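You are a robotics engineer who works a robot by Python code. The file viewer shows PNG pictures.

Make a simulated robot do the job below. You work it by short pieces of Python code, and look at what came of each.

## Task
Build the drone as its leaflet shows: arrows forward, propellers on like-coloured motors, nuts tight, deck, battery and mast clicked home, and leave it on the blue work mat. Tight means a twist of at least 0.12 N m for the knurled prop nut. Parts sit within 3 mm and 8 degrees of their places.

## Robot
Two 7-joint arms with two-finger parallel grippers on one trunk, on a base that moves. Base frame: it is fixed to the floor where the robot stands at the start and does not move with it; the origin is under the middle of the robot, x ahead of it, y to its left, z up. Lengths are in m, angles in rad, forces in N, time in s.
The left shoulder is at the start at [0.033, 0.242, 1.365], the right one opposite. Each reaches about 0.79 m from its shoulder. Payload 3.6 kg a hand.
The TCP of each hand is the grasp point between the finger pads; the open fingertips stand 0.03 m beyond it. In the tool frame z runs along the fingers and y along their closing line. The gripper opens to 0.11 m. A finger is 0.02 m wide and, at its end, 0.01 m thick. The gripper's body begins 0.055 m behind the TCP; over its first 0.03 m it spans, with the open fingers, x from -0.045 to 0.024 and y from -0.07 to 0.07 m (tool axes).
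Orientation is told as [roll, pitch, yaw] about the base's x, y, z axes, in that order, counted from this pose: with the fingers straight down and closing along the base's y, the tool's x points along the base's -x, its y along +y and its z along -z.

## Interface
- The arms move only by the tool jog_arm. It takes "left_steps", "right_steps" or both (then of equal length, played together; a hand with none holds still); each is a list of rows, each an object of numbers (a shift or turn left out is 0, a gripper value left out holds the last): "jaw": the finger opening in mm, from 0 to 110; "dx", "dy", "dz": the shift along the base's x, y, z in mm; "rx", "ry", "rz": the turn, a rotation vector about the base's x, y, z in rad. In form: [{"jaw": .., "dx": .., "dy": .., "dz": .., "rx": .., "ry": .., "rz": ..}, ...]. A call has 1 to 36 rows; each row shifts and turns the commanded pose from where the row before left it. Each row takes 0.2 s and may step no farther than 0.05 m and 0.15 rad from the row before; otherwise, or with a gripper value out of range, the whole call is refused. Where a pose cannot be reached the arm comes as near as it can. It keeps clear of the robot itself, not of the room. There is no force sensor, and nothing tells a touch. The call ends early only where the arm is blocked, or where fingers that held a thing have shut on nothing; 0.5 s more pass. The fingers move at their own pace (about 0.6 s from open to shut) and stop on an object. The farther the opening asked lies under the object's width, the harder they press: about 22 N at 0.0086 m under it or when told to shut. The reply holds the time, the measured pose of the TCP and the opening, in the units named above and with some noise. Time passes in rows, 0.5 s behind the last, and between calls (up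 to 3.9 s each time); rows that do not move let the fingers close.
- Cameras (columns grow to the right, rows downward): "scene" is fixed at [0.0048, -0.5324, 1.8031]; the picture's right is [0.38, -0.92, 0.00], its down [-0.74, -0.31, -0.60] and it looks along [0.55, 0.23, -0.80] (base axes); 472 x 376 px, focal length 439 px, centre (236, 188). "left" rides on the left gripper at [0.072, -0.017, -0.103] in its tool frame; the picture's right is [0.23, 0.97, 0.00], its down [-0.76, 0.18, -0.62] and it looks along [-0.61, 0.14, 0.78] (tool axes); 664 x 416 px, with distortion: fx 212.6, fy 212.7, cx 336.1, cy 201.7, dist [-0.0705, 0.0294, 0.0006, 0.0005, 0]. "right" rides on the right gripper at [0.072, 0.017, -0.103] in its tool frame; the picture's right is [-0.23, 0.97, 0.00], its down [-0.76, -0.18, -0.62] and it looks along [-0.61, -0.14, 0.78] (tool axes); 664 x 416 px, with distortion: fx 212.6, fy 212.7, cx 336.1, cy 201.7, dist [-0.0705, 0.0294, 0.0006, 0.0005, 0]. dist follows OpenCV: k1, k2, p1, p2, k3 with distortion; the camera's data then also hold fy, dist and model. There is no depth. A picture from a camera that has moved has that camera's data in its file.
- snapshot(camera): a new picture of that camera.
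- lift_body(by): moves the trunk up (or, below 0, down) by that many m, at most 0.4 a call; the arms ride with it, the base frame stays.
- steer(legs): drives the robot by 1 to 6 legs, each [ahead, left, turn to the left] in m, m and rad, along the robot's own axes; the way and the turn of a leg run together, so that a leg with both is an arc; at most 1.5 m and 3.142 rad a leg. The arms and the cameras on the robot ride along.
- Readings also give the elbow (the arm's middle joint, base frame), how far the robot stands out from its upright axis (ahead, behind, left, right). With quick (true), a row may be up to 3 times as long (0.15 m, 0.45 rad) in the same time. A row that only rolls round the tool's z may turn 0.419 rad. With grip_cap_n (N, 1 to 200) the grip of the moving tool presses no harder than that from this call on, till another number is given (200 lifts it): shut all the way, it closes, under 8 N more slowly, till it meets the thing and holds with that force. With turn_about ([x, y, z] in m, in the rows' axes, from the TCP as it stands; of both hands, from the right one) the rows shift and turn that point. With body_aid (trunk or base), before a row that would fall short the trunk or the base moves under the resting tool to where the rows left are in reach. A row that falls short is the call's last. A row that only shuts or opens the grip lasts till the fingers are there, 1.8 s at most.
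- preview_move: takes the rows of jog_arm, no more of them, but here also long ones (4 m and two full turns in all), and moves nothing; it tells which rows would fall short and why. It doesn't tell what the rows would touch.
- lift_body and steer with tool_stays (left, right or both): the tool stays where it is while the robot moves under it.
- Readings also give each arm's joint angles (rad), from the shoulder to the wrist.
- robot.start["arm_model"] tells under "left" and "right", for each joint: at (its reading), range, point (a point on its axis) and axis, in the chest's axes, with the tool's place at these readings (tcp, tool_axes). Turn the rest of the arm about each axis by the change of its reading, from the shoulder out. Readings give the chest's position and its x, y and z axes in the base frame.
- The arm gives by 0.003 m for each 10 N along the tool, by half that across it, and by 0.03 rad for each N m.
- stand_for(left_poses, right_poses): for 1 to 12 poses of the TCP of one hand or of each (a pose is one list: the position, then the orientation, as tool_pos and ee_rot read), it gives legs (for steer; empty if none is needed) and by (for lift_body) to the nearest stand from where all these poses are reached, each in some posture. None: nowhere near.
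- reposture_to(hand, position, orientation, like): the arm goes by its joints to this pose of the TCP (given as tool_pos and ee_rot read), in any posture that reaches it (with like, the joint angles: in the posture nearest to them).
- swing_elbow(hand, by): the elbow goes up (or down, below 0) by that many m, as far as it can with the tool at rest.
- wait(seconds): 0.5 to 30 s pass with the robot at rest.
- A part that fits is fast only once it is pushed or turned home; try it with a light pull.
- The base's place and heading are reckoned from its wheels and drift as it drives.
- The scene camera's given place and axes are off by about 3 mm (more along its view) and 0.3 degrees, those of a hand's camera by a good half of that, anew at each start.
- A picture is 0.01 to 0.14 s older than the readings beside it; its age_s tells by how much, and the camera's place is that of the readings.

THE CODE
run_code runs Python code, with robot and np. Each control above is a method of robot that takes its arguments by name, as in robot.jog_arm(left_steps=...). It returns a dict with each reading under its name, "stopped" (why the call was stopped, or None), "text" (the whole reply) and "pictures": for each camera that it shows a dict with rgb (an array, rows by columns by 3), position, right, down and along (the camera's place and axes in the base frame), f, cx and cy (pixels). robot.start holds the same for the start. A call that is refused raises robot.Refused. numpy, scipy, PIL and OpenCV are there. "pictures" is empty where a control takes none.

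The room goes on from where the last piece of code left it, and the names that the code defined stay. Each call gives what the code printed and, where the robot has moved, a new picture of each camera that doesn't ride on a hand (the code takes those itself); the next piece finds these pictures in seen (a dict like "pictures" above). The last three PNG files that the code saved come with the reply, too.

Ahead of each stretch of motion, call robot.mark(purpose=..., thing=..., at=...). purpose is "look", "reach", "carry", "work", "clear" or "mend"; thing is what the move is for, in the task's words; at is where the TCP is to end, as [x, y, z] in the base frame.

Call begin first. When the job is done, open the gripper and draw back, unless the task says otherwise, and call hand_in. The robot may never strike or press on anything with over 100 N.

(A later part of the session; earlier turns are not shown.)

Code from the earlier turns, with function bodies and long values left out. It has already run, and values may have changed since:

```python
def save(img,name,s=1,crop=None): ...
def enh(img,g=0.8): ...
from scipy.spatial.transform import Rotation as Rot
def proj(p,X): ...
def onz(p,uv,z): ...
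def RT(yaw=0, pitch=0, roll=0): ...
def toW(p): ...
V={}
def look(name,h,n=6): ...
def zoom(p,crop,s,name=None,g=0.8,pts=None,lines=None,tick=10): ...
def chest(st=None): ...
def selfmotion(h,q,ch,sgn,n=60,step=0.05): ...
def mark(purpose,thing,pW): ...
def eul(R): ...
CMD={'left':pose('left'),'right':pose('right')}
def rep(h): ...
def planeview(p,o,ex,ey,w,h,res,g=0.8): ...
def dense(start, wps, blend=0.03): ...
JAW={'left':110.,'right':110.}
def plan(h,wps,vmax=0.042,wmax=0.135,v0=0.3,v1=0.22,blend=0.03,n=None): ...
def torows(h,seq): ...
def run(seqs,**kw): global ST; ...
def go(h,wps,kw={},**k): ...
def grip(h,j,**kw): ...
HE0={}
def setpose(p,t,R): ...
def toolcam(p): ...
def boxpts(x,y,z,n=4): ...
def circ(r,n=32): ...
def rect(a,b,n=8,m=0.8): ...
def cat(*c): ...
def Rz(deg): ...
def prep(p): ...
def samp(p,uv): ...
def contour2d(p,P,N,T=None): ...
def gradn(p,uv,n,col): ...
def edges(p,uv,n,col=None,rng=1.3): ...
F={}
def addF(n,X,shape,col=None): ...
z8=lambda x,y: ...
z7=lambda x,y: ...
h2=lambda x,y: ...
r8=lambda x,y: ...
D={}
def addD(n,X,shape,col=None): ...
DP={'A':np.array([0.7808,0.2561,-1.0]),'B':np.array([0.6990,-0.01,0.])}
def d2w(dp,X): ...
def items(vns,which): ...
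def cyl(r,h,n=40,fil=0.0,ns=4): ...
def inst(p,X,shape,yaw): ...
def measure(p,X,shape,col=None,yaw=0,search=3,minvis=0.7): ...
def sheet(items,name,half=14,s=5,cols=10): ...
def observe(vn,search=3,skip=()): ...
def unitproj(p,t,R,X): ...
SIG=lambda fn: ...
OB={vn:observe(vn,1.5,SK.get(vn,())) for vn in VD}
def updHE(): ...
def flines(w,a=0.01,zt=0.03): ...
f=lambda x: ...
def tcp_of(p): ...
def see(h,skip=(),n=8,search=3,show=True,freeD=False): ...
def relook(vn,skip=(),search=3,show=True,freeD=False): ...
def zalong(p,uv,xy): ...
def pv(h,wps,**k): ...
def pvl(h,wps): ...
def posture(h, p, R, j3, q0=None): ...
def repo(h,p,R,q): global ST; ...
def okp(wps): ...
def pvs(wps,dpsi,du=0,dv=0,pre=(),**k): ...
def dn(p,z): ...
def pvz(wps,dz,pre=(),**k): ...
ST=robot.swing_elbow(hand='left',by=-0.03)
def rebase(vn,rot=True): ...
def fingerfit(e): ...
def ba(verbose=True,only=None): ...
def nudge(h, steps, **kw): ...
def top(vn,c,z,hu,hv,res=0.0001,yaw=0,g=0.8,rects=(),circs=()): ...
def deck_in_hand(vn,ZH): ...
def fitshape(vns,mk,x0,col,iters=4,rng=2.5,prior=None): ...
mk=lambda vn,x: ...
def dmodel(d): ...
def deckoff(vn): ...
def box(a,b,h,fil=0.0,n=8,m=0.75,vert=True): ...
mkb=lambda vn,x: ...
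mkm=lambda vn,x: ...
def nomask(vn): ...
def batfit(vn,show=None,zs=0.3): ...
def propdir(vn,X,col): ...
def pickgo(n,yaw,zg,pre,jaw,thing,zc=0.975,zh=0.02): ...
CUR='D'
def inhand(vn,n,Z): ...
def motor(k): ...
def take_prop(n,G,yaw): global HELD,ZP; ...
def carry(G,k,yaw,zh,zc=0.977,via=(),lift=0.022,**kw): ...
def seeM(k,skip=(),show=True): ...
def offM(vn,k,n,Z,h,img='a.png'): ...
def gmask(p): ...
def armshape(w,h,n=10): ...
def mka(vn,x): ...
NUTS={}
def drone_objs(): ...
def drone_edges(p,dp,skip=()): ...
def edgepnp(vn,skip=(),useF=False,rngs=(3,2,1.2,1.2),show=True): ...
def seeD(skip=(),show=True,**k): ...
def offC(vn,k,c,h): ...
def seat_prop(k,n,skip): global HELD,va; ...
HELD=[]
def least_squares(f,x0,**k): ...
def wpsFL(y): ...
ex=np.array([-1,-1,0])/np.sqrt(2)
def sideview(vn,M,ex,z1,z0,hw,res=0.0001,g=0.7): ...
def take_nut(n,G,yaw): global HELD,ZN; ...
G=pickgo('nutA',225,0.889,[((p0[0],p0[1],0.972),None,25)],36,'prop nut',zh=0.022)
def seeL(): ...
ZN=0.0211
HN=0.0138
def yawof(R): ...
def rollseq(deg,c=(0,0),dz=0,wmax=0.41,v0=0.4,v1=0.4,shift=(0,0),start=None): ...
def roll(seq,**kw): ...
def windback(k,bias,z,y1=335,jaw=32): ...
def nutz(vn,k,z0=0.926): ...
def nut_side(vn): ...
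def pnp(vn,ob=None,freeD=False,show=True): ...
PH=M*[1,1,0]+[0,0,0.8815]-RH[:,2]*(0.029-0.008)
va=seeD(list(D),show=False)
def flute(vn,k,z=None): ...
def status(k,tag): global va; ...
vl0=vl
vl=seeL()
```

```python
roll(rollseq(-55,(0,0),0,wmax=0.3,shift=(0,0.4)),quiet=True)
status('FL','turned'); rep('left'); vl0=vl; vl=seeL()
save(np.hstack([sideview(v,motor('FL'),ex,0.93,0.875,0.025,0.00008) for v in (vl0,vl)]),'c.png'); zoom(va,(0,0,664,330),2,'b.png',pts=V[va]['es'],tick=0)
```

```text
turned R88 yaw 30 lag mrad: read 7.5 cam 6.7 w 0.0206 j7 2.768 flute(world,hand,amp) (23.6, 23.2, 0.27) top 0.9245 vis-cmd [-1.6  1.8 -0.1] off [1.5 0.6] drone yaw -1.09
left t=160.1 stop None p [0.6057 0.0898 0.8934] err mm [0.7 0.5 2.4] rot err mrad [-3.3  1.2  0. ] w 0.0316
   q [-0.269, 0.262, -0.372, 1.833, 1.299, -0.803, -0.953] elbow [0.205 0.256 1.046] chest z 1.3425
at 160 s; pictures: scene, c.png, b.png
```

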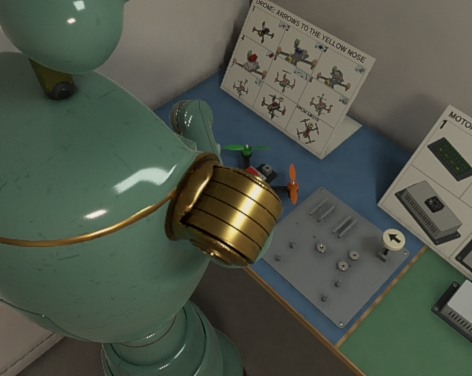

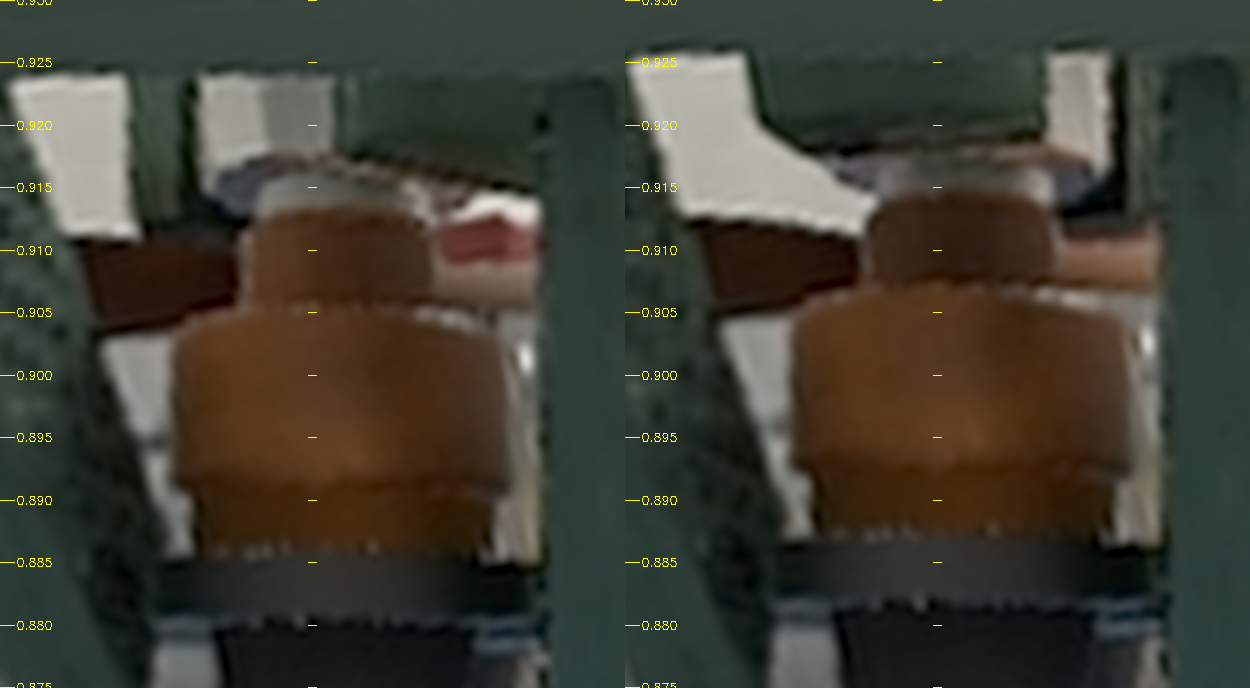

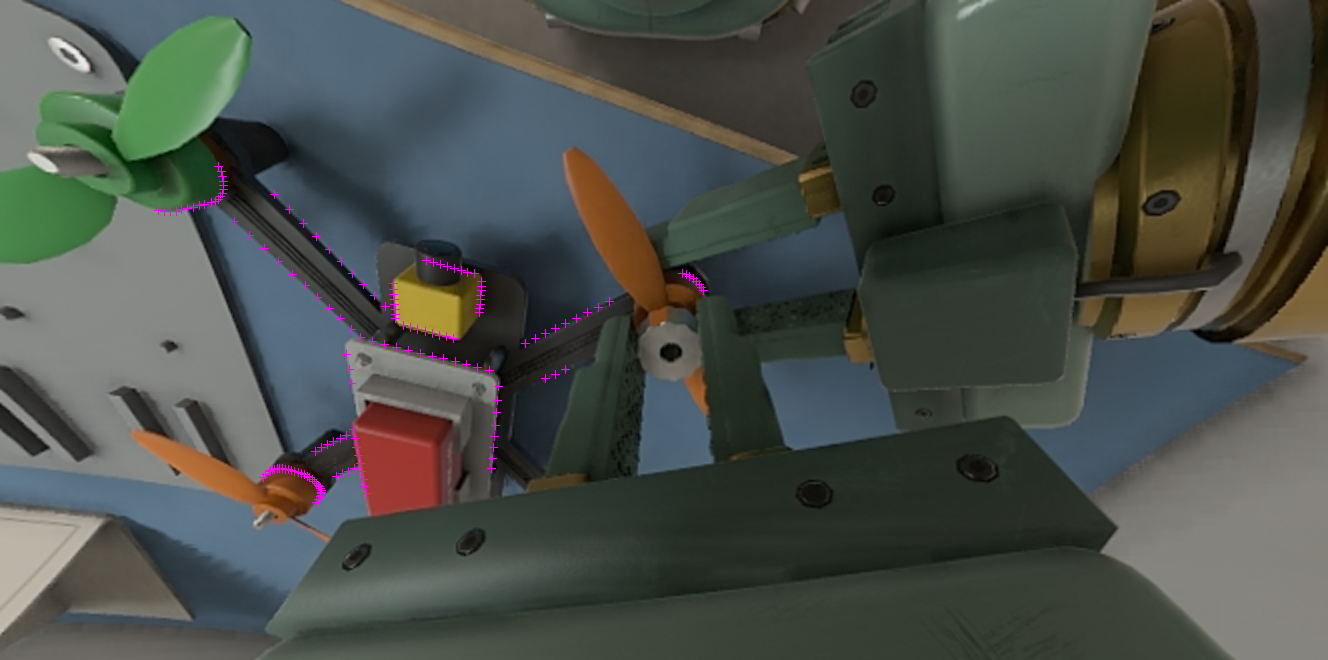

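```python
def relyaw(vn): return np.radians((yawof(tcp_of(V[vn])[1])-V[vn]['dp'][2]-yawof(V[vn]['cmd'][1])+180)%360-180)*1e3
v1=va
grip('right',31,quiet=True); v2=status('FL','opened'); print('spring-back mrad %.1f'%(relyaw(v1)-relyaw(v2)),'(earlier, loose: %.1f)'%(relyaw('R82')-relyaw('R83')))
roll(rollseq(92,(0,0),0,shift=(0,0.6)),quiet=True); v3=status('FL','back')
grip('right',12,quiet=True); v4=status('FL','gripped')
roll(rollseq(-22,(0,0),0,wmax=0.2),quiet=True)
v5=status('FL','turned'); rep('left'); print([round(relyaw(v),1) for v in ('R84','R85','R86','R87',v1,v2,v3,v4,v5)])
save(np.hstack([zoom(v,(305,140,365,205),8,g=0.7) for v in (v4,v5)]),'a.png')
```

```text
opened R89 yaw 30 lag mrad: read 5.6 cam 6.5 w 0.0309 j7 2.766 flute(world,hand,amp) (23.9, 23.6, 0.29) top 0.9276 vis-cmd [-0.2  0.4  2.7] off [-0.3  1.5] drone yaw -0.82
spring-back mrad 5.2 (earlier, loose: 0.6)
back R90 yaw 122 lag mrad: read 7.8 cam 5.2 w 0.0309 j7 1.412 flute(world,hand,amp) (22.9, 20.6, 0.29) top 0.9245 vis-cmd [0.3 2.6 0.8] off [-0.8 -1.2] drone yaw -0.88
gripped R91 yaw 122 lag mrad: read -2.2 cam -1.9 w 0.0208 j7 1.417 flute(world,hand,amp) (22.3, 20.5, 0.24) top 0.9246 vis-cmd [-1.   1.7  0.4] off [ 0.5 -0.3] drone yaw -0.86
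turned R92 yaw 100 lag mrad: read -0.2 cam 2.7 w 0.0207 j7 1.658 flute(world,hand,amp) (0.9, 20.8, 0.21) top 0.9246 vis-cmd [-0.8  1.9  0.3] off [ 0.3 -0.6] drone yaw -0.82
left t=164.5 stop None p [0.6053 0.0885 0.8944] err mm [ 0.3 -0.8  3.4] rot err mrad [-2.9  0.9  2.9] w 0.0316
   q [-0.272, 0.258, -0.372, 1.833, 1.295, -0.799, -0.955] elbow [0.207 0.252 1.045] chest z 1.3425
[np.float64(22.5), np.float64(21.5), np.float64(20.6), np.float64(22.8), np.float64(25.9), np.float64(20.7), np.float64(20.6), np.float64(13.2), np.float64(17.0)]
at 164 s; pictures: scene, a.png
```

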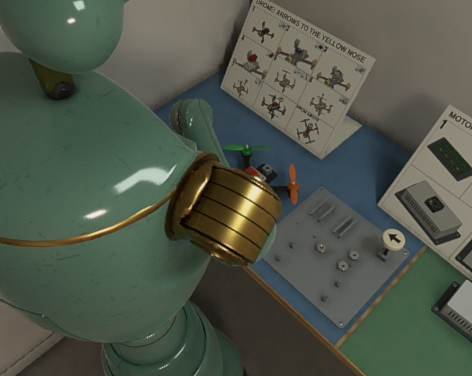

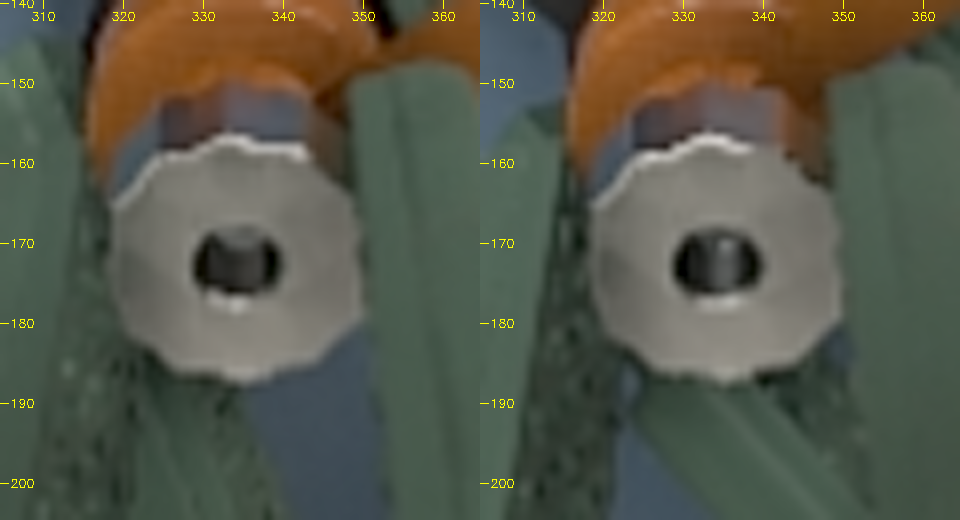

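```python
roll(rollseq(-35,(0,0),0,wmax=0.25),quiet=True)
v6=status('FL','turned')
if abs(flute(v6,'FL')[1]-21.5)<2.5 and ST['right_width']<0.0211:
    roll(rollseq(-35,(0,0),0,wmax=0.25),quiet=True)
    v7=status('FL','turned')
rep('left'); vl0=vl; vl=seeL()
save(np.hstack([sideview(v,motor('FL'),ex,0.93,0.875,0.025,0.00008) for v in (vl0,vl)]),'c.png'); zoom(va,(0,0,664,330),2,'b.png',pts=V[va]['es'],tick=0)
```

```text
turned R93 yaw 65 lag mrad: read -1.3 cam 1.2 w 0.0207 j7 2.168 flute(world,hand,amp) (28.0, 22.9, 0.2) top 0.9244 vis-cmd [-0.8  1.9  0.2] off [ 0.3 -0.6] drone yaw -0.84
turned R94 yaw 30 lag mrad: read 7.5 cam 9.0 w 0.021 j7 2.787 flute(world,hand,amp) (27.6, 27.1, 0.25) top 0.9242 vis-cmd [ 0.1  2.1 -0.2] off [-0.  -0.3] drone yaw -1.18
left t=167.0 stop None p [0.605  0.0886 0.8944] err mm [-0.1 -0.7  3.4] rot err mrad [-1.2  2.   2.8] w 0.0316
   q [-0.271, 0.26, -0.372, 1.831, 1.299, -0.801, -0.958] elbow [0.208 0.251 1.046] chest z 1.3442
at 167 s; pictures: scene, c.png, b.png
```

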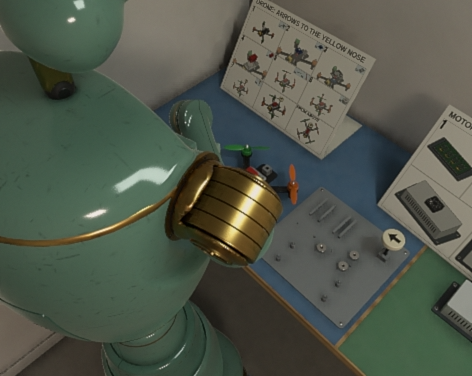

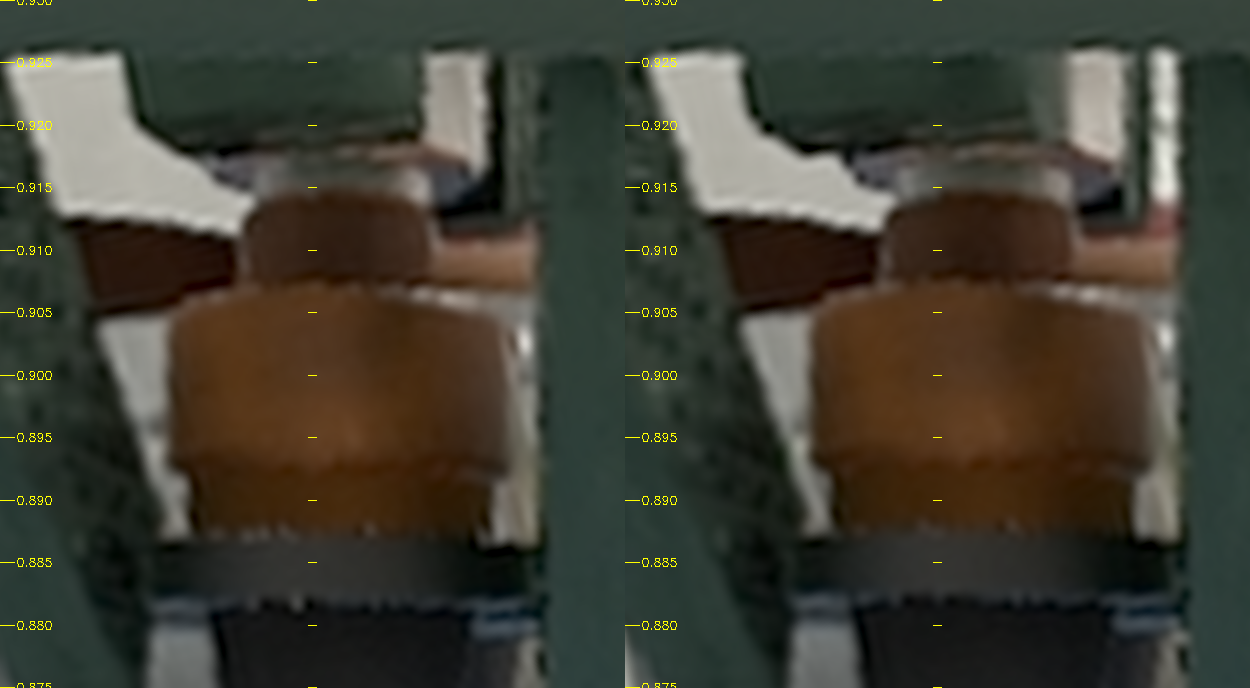

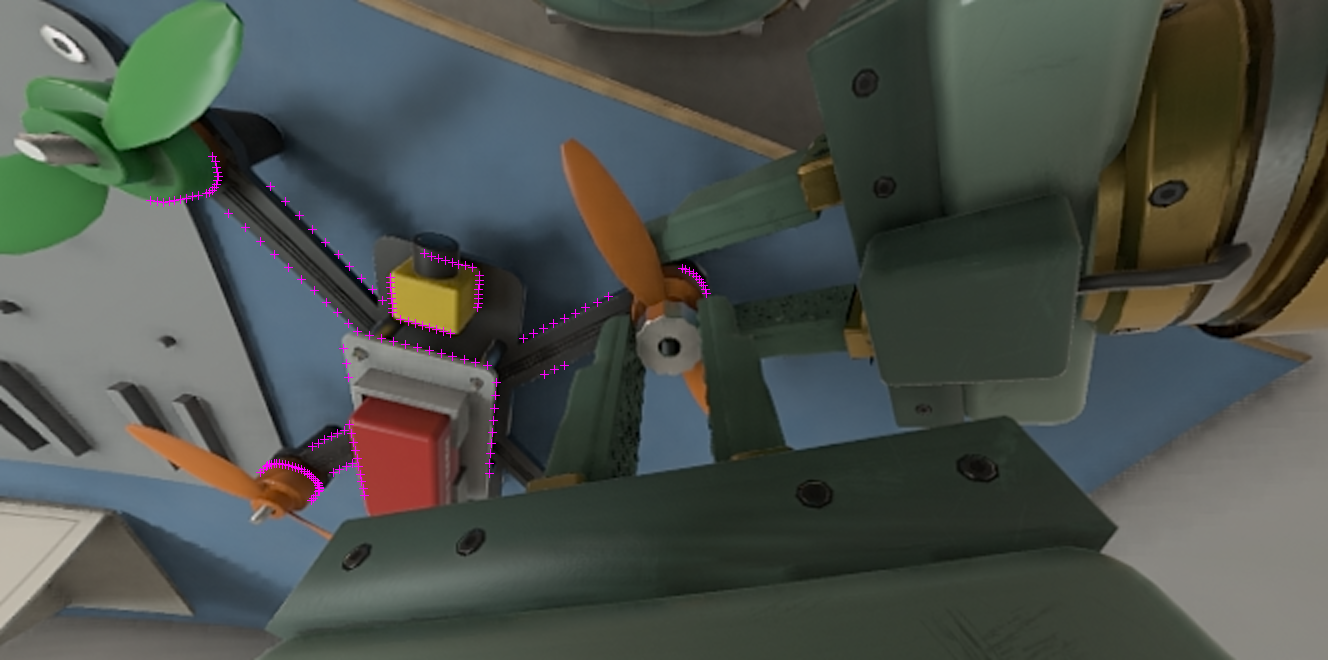

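```python
grip('right',31,quiet=True); v2=status('FL','opened')
roll(rollseq(93,(0,0),0),quiet=True); v3=status('FL','back')
grip('right',10,quiet=True,grip_cap_n=16); v4=status('FL','gripped')
vs=[v4]
for i in range(4):
    f0=flute(va,'FL')[0]
    roll(rollseq(-20,(0,0),0,wmax=0.25,v0=.7,v1=.7),quiet=True); vs.append(status('FL','turned'))
    if abs((flute(va,'FL')[0]-f0+15)%30-15)<3: break
rep('left')
save(np.hstack([zoom(v,(310,145,360,200),6,g=0.7) for v in vs]),'a.png'); zoom(va,(0,0,664,330),2,'b.png',pts=V[va]['es'],tick=0)
```

```text
opened R95 yaw 30 lag mrad: read 2.6 cam 3.3 w 0.0309 j7 2.789 flute(world,hand,amp) (27.7, 27.5, 0.22) top 0.924 vis-cmd [-0.9  2.7 -0.2] off [ 0.8 -1. ] drone yaw -1.09
back R96 yaw 123 lag mrad: read 2.4 cam 1.4 w 0.0309 j7 1.408 flute(world,hand,amp) (27.2, 24.1, 0.24) top 0.9245 vis-cmd [-0.3  1.9  0.7] off [-0.1 -0.4] drone yaw -0.90
gripped R97 yaw 123 lag mrad: read 3.4 cam 5.5 w 0.0209 j7 1.407 flute(world,hand,amp) (27.1, 23.8, 0.25) top 0.9241 vis-cmd [-0.9  1.8  0.4] off [ 0.5 -0.4] drone yaw -0.89
turned R98 yaw 103 lag mrad: read 2.5 cam 2.1 w 0.0223 j7 1.628 flute(world,hand,amp) (24.1, 11.0, 0.27) top 0.9245 vis-cmd [-0.4  2.7  0.2] off [ 0.3 -0.9] drone yaw -1.12
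turned R99 yaw 83 lag mrad: read -5.5 cam -3.9 w 0.0213 j7 1.876 flute(world,hand,amp) (24.5, 1.7, 0.27) top 0.9237 vis-cmd [-0.6  2.3  0.3] off [ 0.2 -0.8] drone yaw -0.93
left t=171.7 stop None p [0.6049 0.0881 0.8944] err mm [-0.1 -1.2  3.4] rot err mrad [-1.5  2.3  6.9] w 0.0316
   q [-0.274, 0.257, -0.372, 1.833, 1.292, -0.799, -0.953] elbow [0.209 0.25  1.046] chest z 1.3438
at 172 s; pictures: scene, a.png, b.png
```

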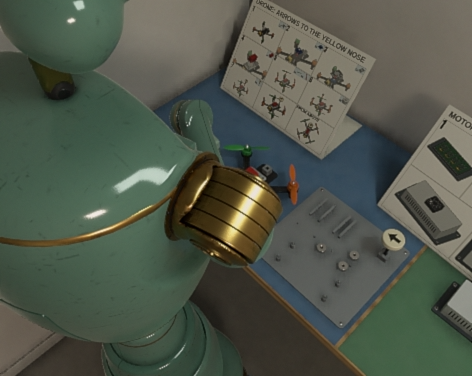

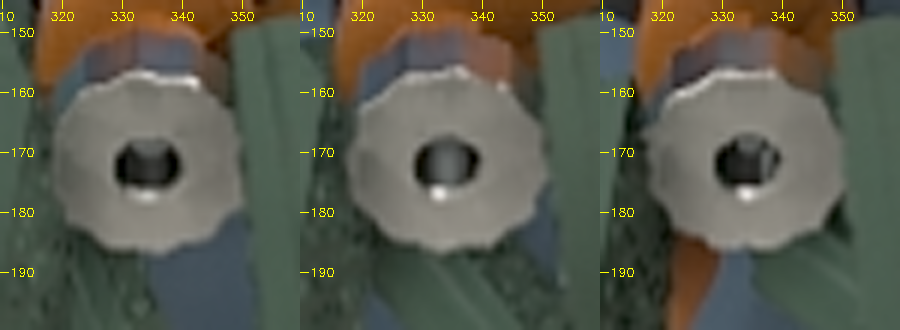

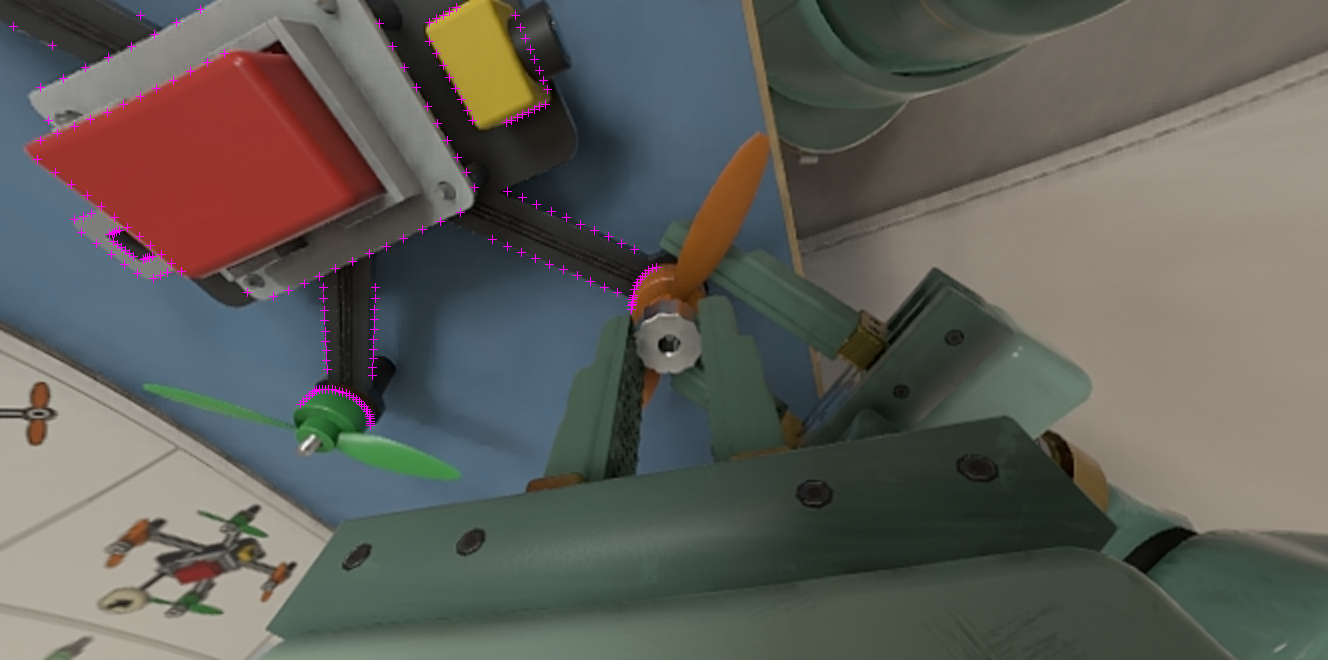

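```python
def gof(wps,**k):
    try: go('right',wps,wmax=0.27,**k)
    except robot.Refused as e:
        print('refused, slower turn:',e); go('right',wps,**k)
def reach_nut(n,yaw,k_from):
    global va,HELD,G
    HELD=[]; NUTS[k_from]=1
    p0=CMD['right'][0]; X=F[n]['X']; G=np.array([X[0],X[1],0.889])
    mark('reach','prop nut',G); y0=yawof(CMD['right'][1]); y0=(y0+60)%360-60
    zc=0.982 if k_from in('FL','RL') else 0.97
    mid=(p0*0.35+X*0.65) if k_from in('FL','RL') else (p0*0.55+X*0.45)
    gof([((p0[0],p0[1],zc),None,31),((mid[0],mid[1],zc-0.005),RT(y0+(yaw-y0)*0.55),36),((X[0],X[1],0.945),RT(yaw),36),((X[0],X[1],0.909),)],v0=0.3,blend=0.022)
    va=see('right',list(D))
def carry_nut(k,y0,y1):
    global va
    M=motor(k); mark('carry','prop nut',M*[1,1,0]+[0,0,0.949])
    zc=0.987 if k in('FL','RL') else 0.972; mid=G*0.6+M*0.4
    gof([((G[0],G[1],0.955),RT(y0+(y1-y0)*0.2)),((mid[0],mid[1],zc),RT(y0+(y1-y0)*0.55)),((M[0],M[1],zc),RT(y1-8)),((M[0],M[1],0.9575),RT(y1))],v0=0.25,blend=0.02)
    va=seeD(list(D))
def seeD(skip=(),show=True,**k):
    vn=see('right',skip,show=False); p=V[vn]
    if not OB[vn]:
        # start from the better of the reading and the command
        t,R=tcp_of(p); best=None; pos=p['position'].copy(); prep(p); es=drone_edges(p,DP[CUR])
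        for d in [(a,b,c) for a in (-2,-1,0,1,2) for b in (-2,-1,0,1,2) for c in (-1.5,0,1.5)]:
            p['position']=pos+np.array(d)*1e-3; s=0
            for n,P,N,T,col in es:
                uv,nn,ok=contour2d(p,P,N,T); s+=np.sqrt(gradn(p,uv,nn,col)).sum()
            s*=1-0.01*np.dot(d,d)
            if best is None or s>best[0]: best=(s,p['position'].copy())
        p['position']=best[1]; k.setdefault('rngs',(2,1.5,1.2,1.2))
    DP[CUR]=edgepnp(vn,show=show,**k); return vn
mark('clear','prop nut',CMD['right'][0]+[0,0,0.04])
grip('right',31,quiet=True); status('FL','opened')
reach_nut('nutD',140,'FL')
save(enh(V[va]['rgb']),'c.png',1.5)
```

```text
opened R100 yaw 83 lag mrad: read 3.5 cam 4.3 w 0.0312 j7 1.869 flute(world,hand,amp) (25.1, 1.8, 0.24) top 0.9242 vis-cmd [-1.1  2.3  0.6] off [ 0.8 -0.8] drone yaw -0.93
15 rows right t=176.4 stop None p [ 0.7553 -0.3221  0.9094] err mm [-1.3  0.6  0.4] rot err mrad [4.6 4.  2.7] w 0.0365
   q [0.063, 0.316, 0.185, 1.782, 2.594, 2.347, -0.028] elbow [ 0.472 -0.353  1.049] chest z 1.3434
R101 d [ 0.3  0.  -0.1 -0.  -0.  -0. ] sd [0.34 0.42 0.91] {'nutD': 0.0}
  tcp [ 0.7571 -0.3225  0.9084] vis-cmd [ 0.5  0.2 -0.6] [4.9 3.1 4.4]
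at 176 s; pictures: scene, c.png
```

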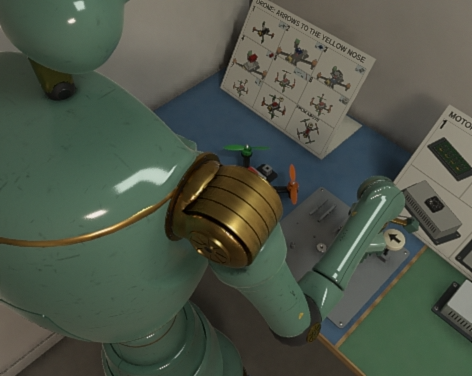

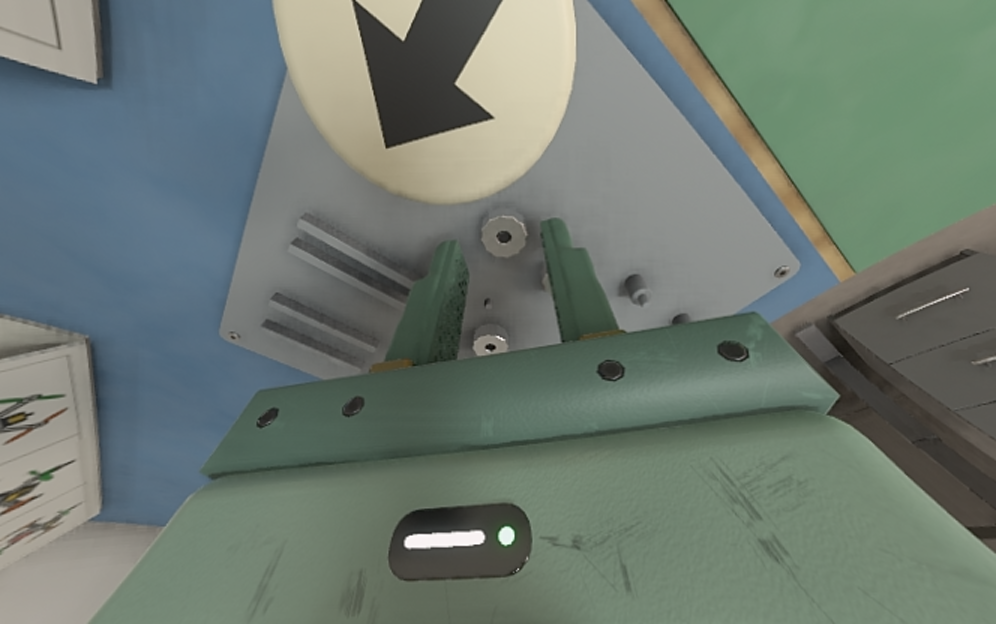

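```python
print(CMD, JAW, F.keys(), D.keys())
s=robot.snapshot(camera='scene')
from PIL import Image
Image.fromarray(s['pictures']['scene']['rgb']).resize((1416,1128),Image.LANCZOS).save('a.png')
s=robot.snapshot(camera='right')
Image.fromarray(s['pictures']['right']['rgb']).resize((1328,832),Image.LANCZOS).save('b.png')
```

```text
{'left': (array([0.605 , 0.0893, 0.891 ]), array([[-0.3182,  0.7133,  0.6245],
       [ 0.3238,  0.7009, -0.6355],
       [-0.891 ,  0.    , -0.454 ]])), 'right': (array([ 0.7566, -0.3227,  0.909 ]), array([[ 0.766 , -0.6428,  0.    ],
       [-0.6428, -0.766 , -0.    ],
       [ 0.    ,  0.    , -1.    ]]))} {'left': 18, 'right': 36.0} dict_keys(['nutA', 'nutB', 'nutC', 'nutD', 'pG1', 'pO1', 'pO2', 'pG2', 'fcH0', 'dH0', 'fcH1', 'dH1', 'fcH2', 'dH2', 'fcH3', 'dH3', 'fcBlk', 'bat']) dict_keys(['gFR', 'bFR', 'sFR', 'gFL', 'bFL', 'sFL', 'gRL', 'bRL', 'sRL', 'gRR', 'bRR', 'sRR', 'sock', 'nose'])
at 176 s; pictures: a.png, b.png
```

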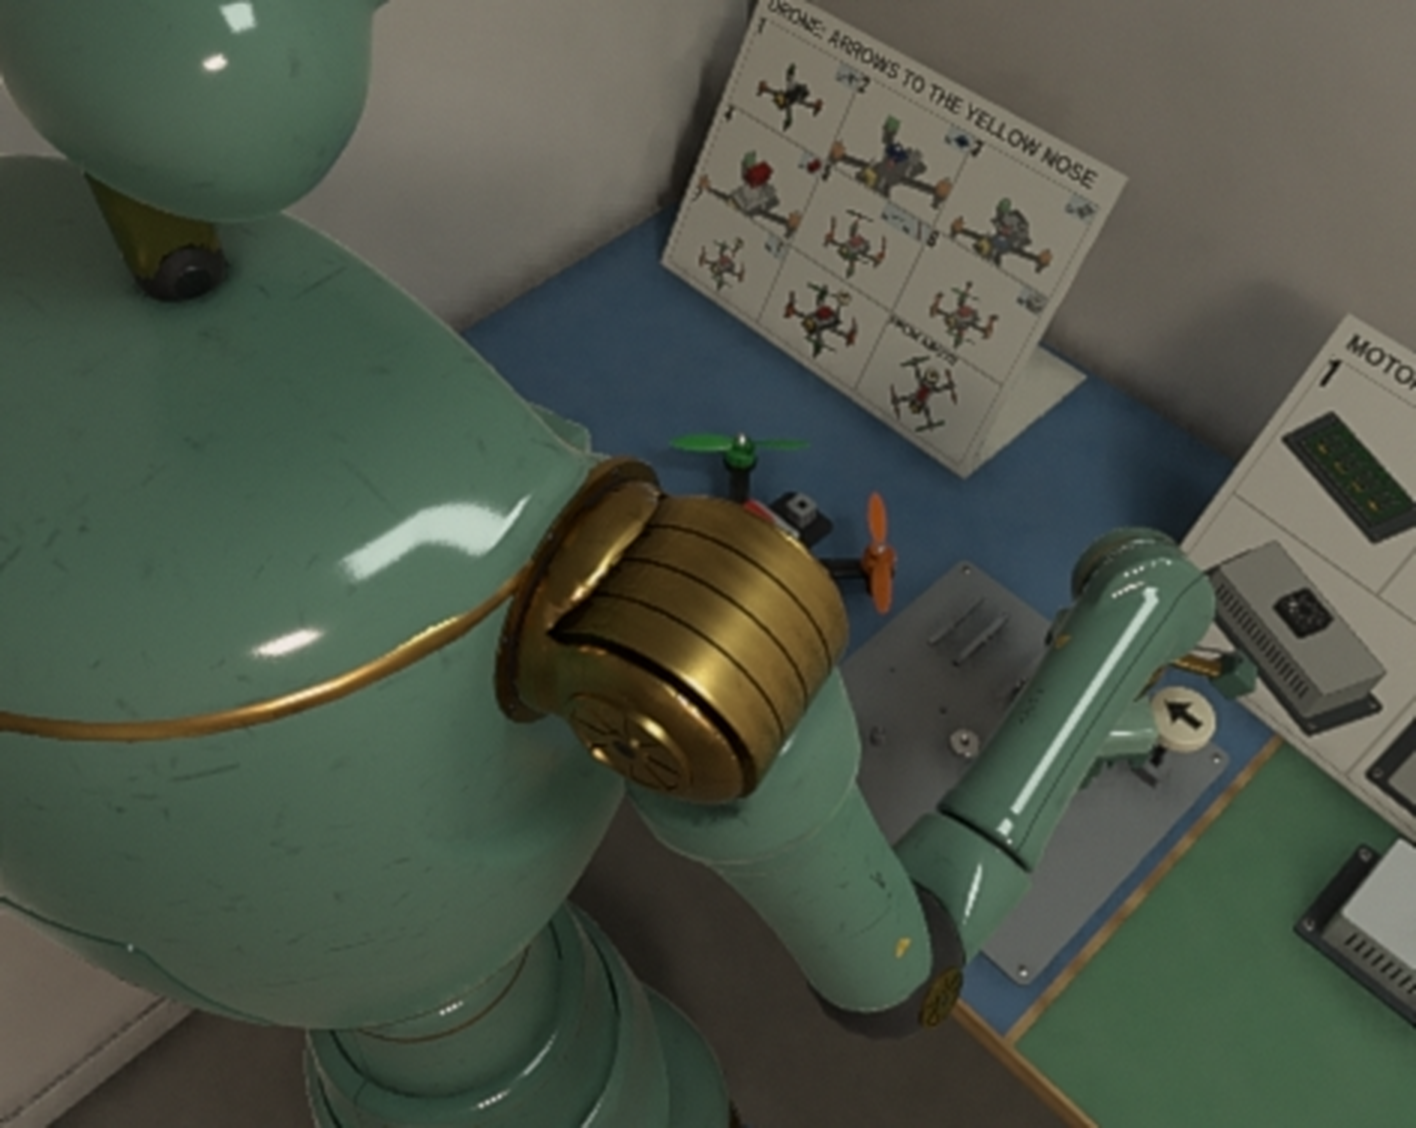

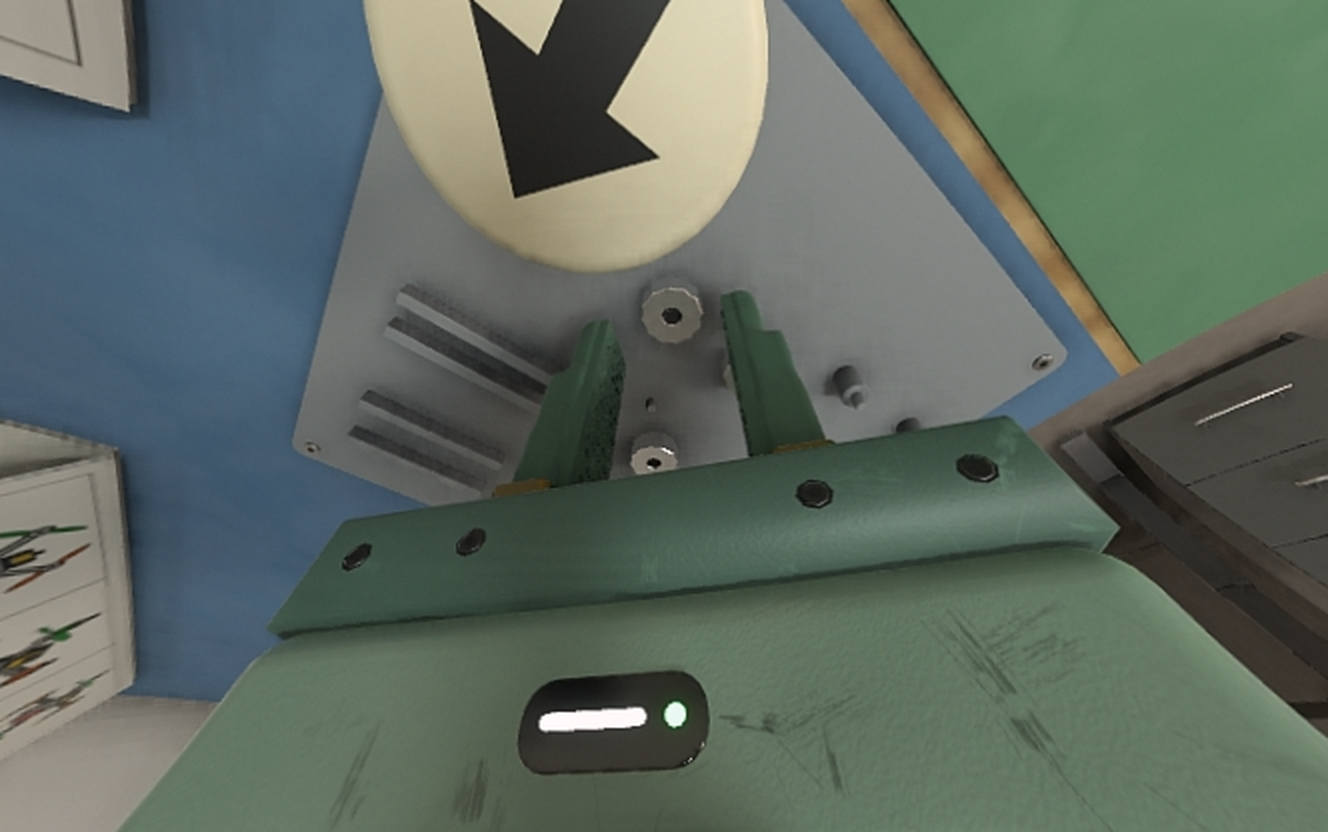

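```python
def take_nut(n,G,yaw):
    global ZN,HELD
    t=tcp_of(V[va])[0]; e=t-CMD['right'][0]; assert np.linalg.norm(e)<0.004 and n in OB[va]
    CMD['right']=(CMD['right'][0]+0.6*e,CMD['right'][1])
    go('right',[(G,RT(yaw),32)],vmax=0.014,kw=dict(quiet=True))
    grip('right',12,quiet=True)
    F[n]['gone']=True
    HELD=[np.r_[circ(.0112)[0]+[0,0,ZN],circ(.0112)[0]+[0,0,ZN+.013]]]
    vg=see('right',list(D)+[n]); zn=tcp_of(V[vg])[0][2]-F[n]['X'][2]
    print('width',ST['right_width'],'nut top below TCP',zn,list(OB[vg]))
    if abs(zn-0.0212)<0.0012: ZN=zn
    else: ZN=0.0212
    assert 0.018<ST['right_width']<0.024
    return vg
vg=take_nut('nutD',G,140)
save(V[vg]['rgb'],'a.png',2)
```

```text
tcp [ 0.7573 -0.3229  0.8913] vis-cmd [ 0.8 -0.2  2.3] [4.5 4.7 2.4] 
width 0.0222 nut top below TCP 0.023273936371448034 []
at 178 s; pictures: scene, a.png
```

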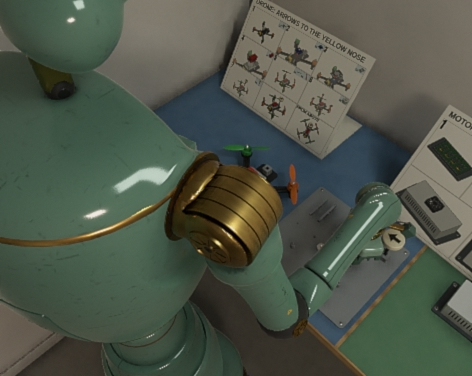

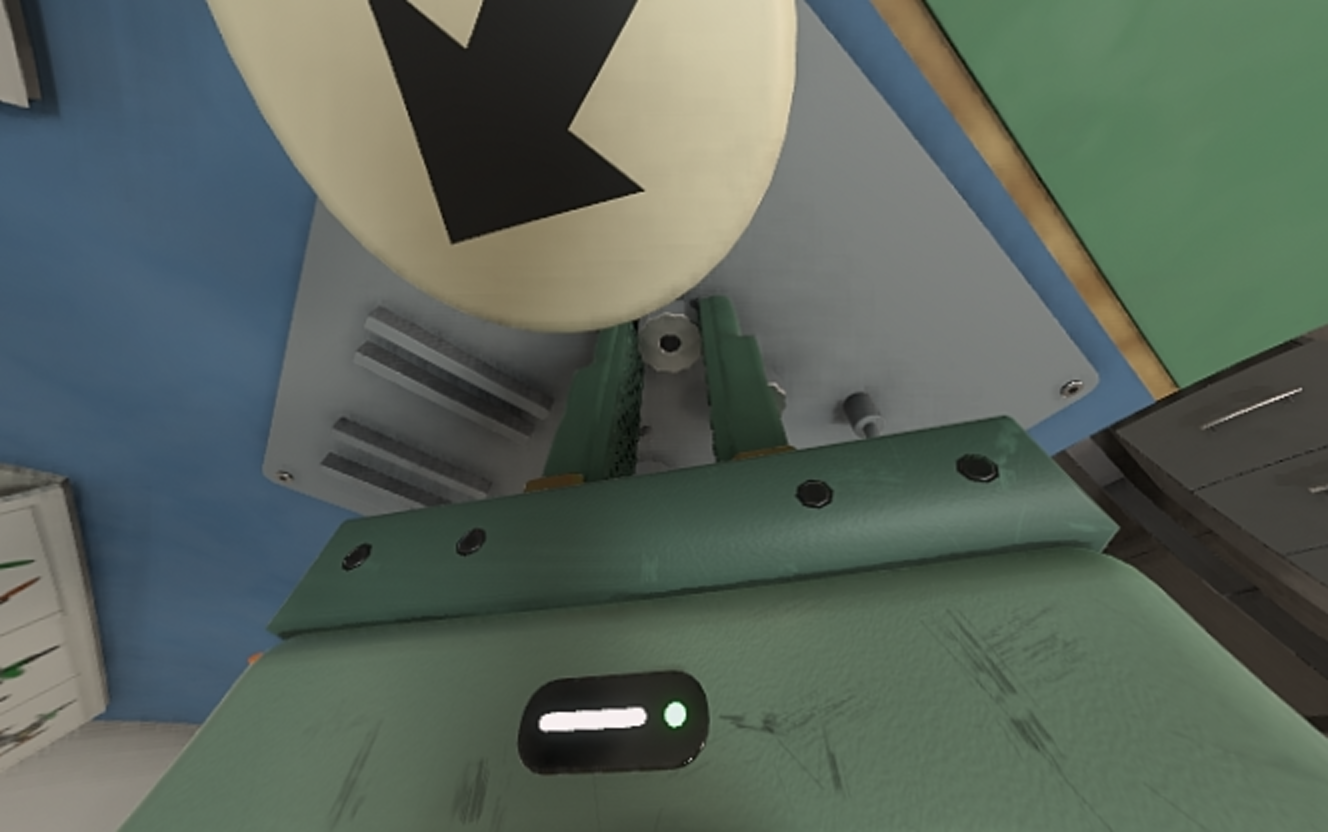

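```python
print(inhand(vg,'nutD',ZN))
VM2=vg
carry_nut('RR',140,305)
cN=inhand(va,'nutD',ZN)[0]; print(cN, ST['right_width']); o=offM(va,'RR','nutD',ZN,HN)
save(V[va]['rgb'],'b.png',2)
```

```text
(array([-0.0006, -0.0001,  0.0212]), np.float64(0.5271209555748294))
refused, slower turn: row 2 steps farther than a row can; nothing moved
24 rows right t=183.6 stop None p [ 0.7851 -0.0942  0.9605] err mm [-1.3  2.3  3. ] rot err mrad [-3.  -0.9 -5.9] w 0.0222
   q [0.496, 0.258, -0.522, 1.644, 2.648, 2.45, -2.314] elbow [ 0.585 -0.29   1.079] chest z 1.3437
R103 edge d [-0.5  0.8 -0.3 -0.1 -0.   0.3] sd [0.17 0.17 0.26] drone [ 0.7026 -0.0099 -0.9693] {'deck': (13, 0.45), 'sock': (37, 0.23), 'bFR': (26, 0.12), 'aFR': (11, 0.22), 'bRR': (19, 0.13), 'aRR': (19, 0.41)} ['nutB']
[-0.0006 -0.0003  0.0212] 0.0222
tcp [ 0.7855 -0.0929  0.9581] vis-cmd [-0.9  3.6  0.6] in hand [-0.57 -0.28 21.2 ] q 0.61 shaft-hole [ 0.68 -2.98] bottom over bell 20.74
at 184 s; pictures: scene, a.png, b.png
```

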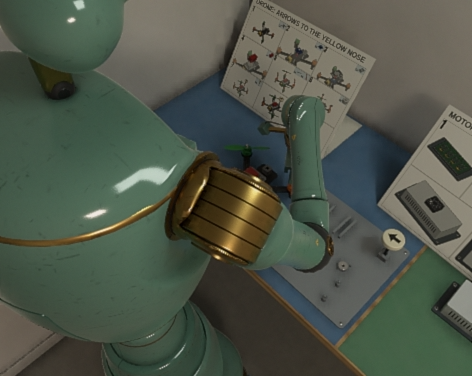

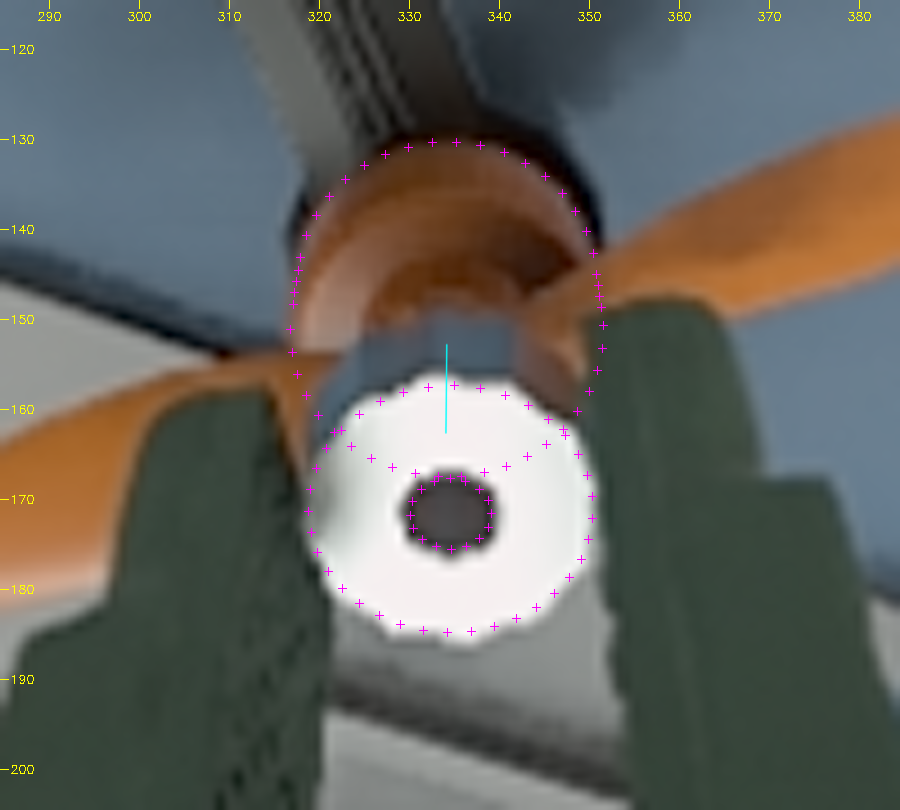

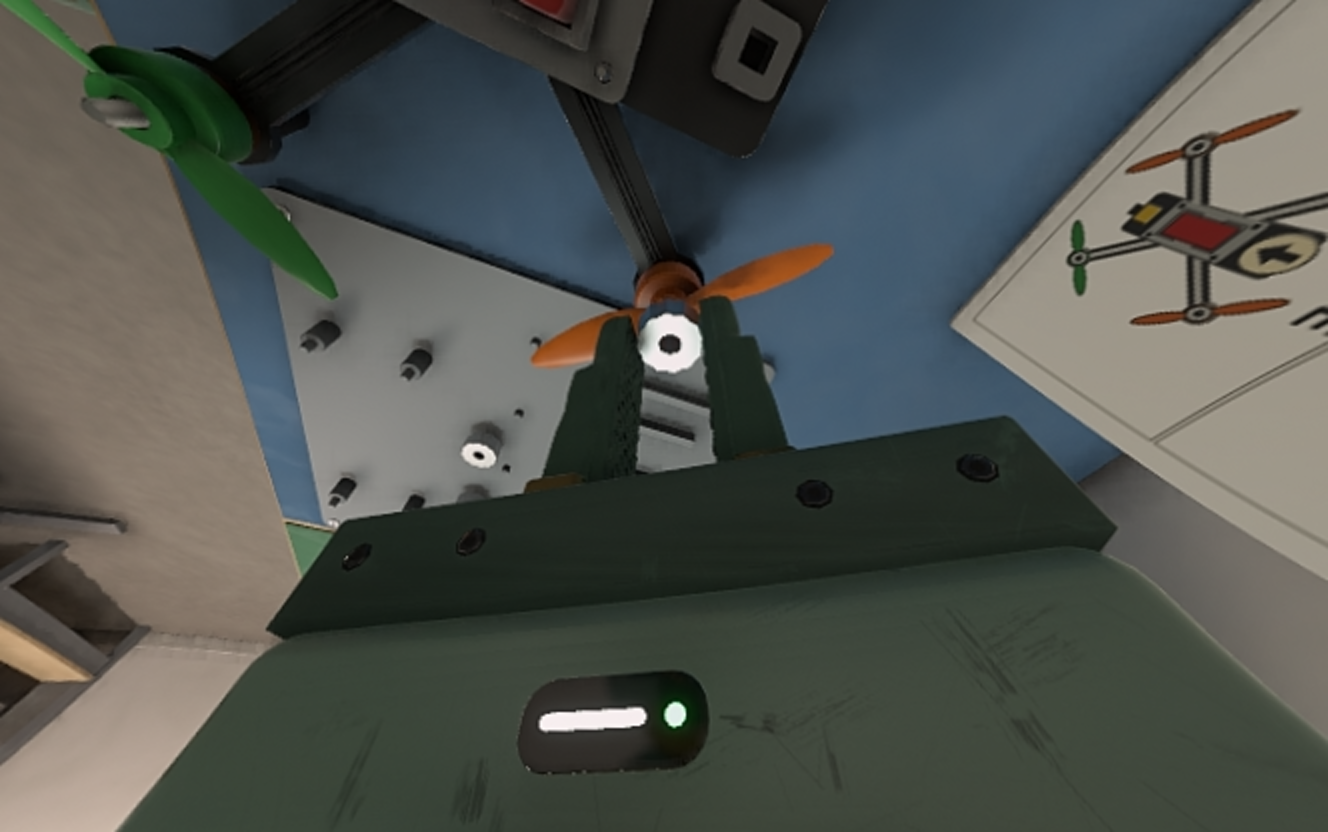

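```python
nudge('right',[(0.3,-1.3,-1),(0.25,-1.2,-1)],quiet=True)
va=seeD(list(D)); o=offM(va,'RR','nutD',ZN,HN); rep('right')
vl=seeL()
M=motor('RR'); d=M-V[vl]['position']; d[2]=0; d/=np.linalg.norm(d); ex=np.array([d[1],-d[0],0])
save(V[vl]['rgb'],'b.png',2)
```

```text
R104 edge d [ 0.4  0.9  0.  -0.1 -0.1  0.5] sd [0.17 0.21 0.36] drone [ 0.7026 -0.0099 -1.3159] {'deck': (9, 0.89), 'sock': (32, 0.19), 'bFR': (10, 0.48), 'aFR': (10, 0.34), 'bRR': (19, 0.41), 'aRR': (18, 0.17)} ['nutB']
tcp [ 0.7859 -0.0961  0.9553] vis-cmd [-1.   2.9 -0.2] in hand [-0.6 -0.3 21.2] q 0.65 shaft-hole [-0.29 -0.17] bottom over bell 17.96
right t=184.4 stop None p [ 0.7851 -0.0957  0.9566] err mm [-1.9  3.3  1.1] rot err mrad [-3.  -0.9 -5.9] w 0.0222
   q [0.473, 0.232, -0.476, 1.644, 2.587, 2.473, -2.372] elbow [ 0.576 -0.284  1.074] chest z 1.3434
at 184 s; pictures: scene, a.png, b.png
```

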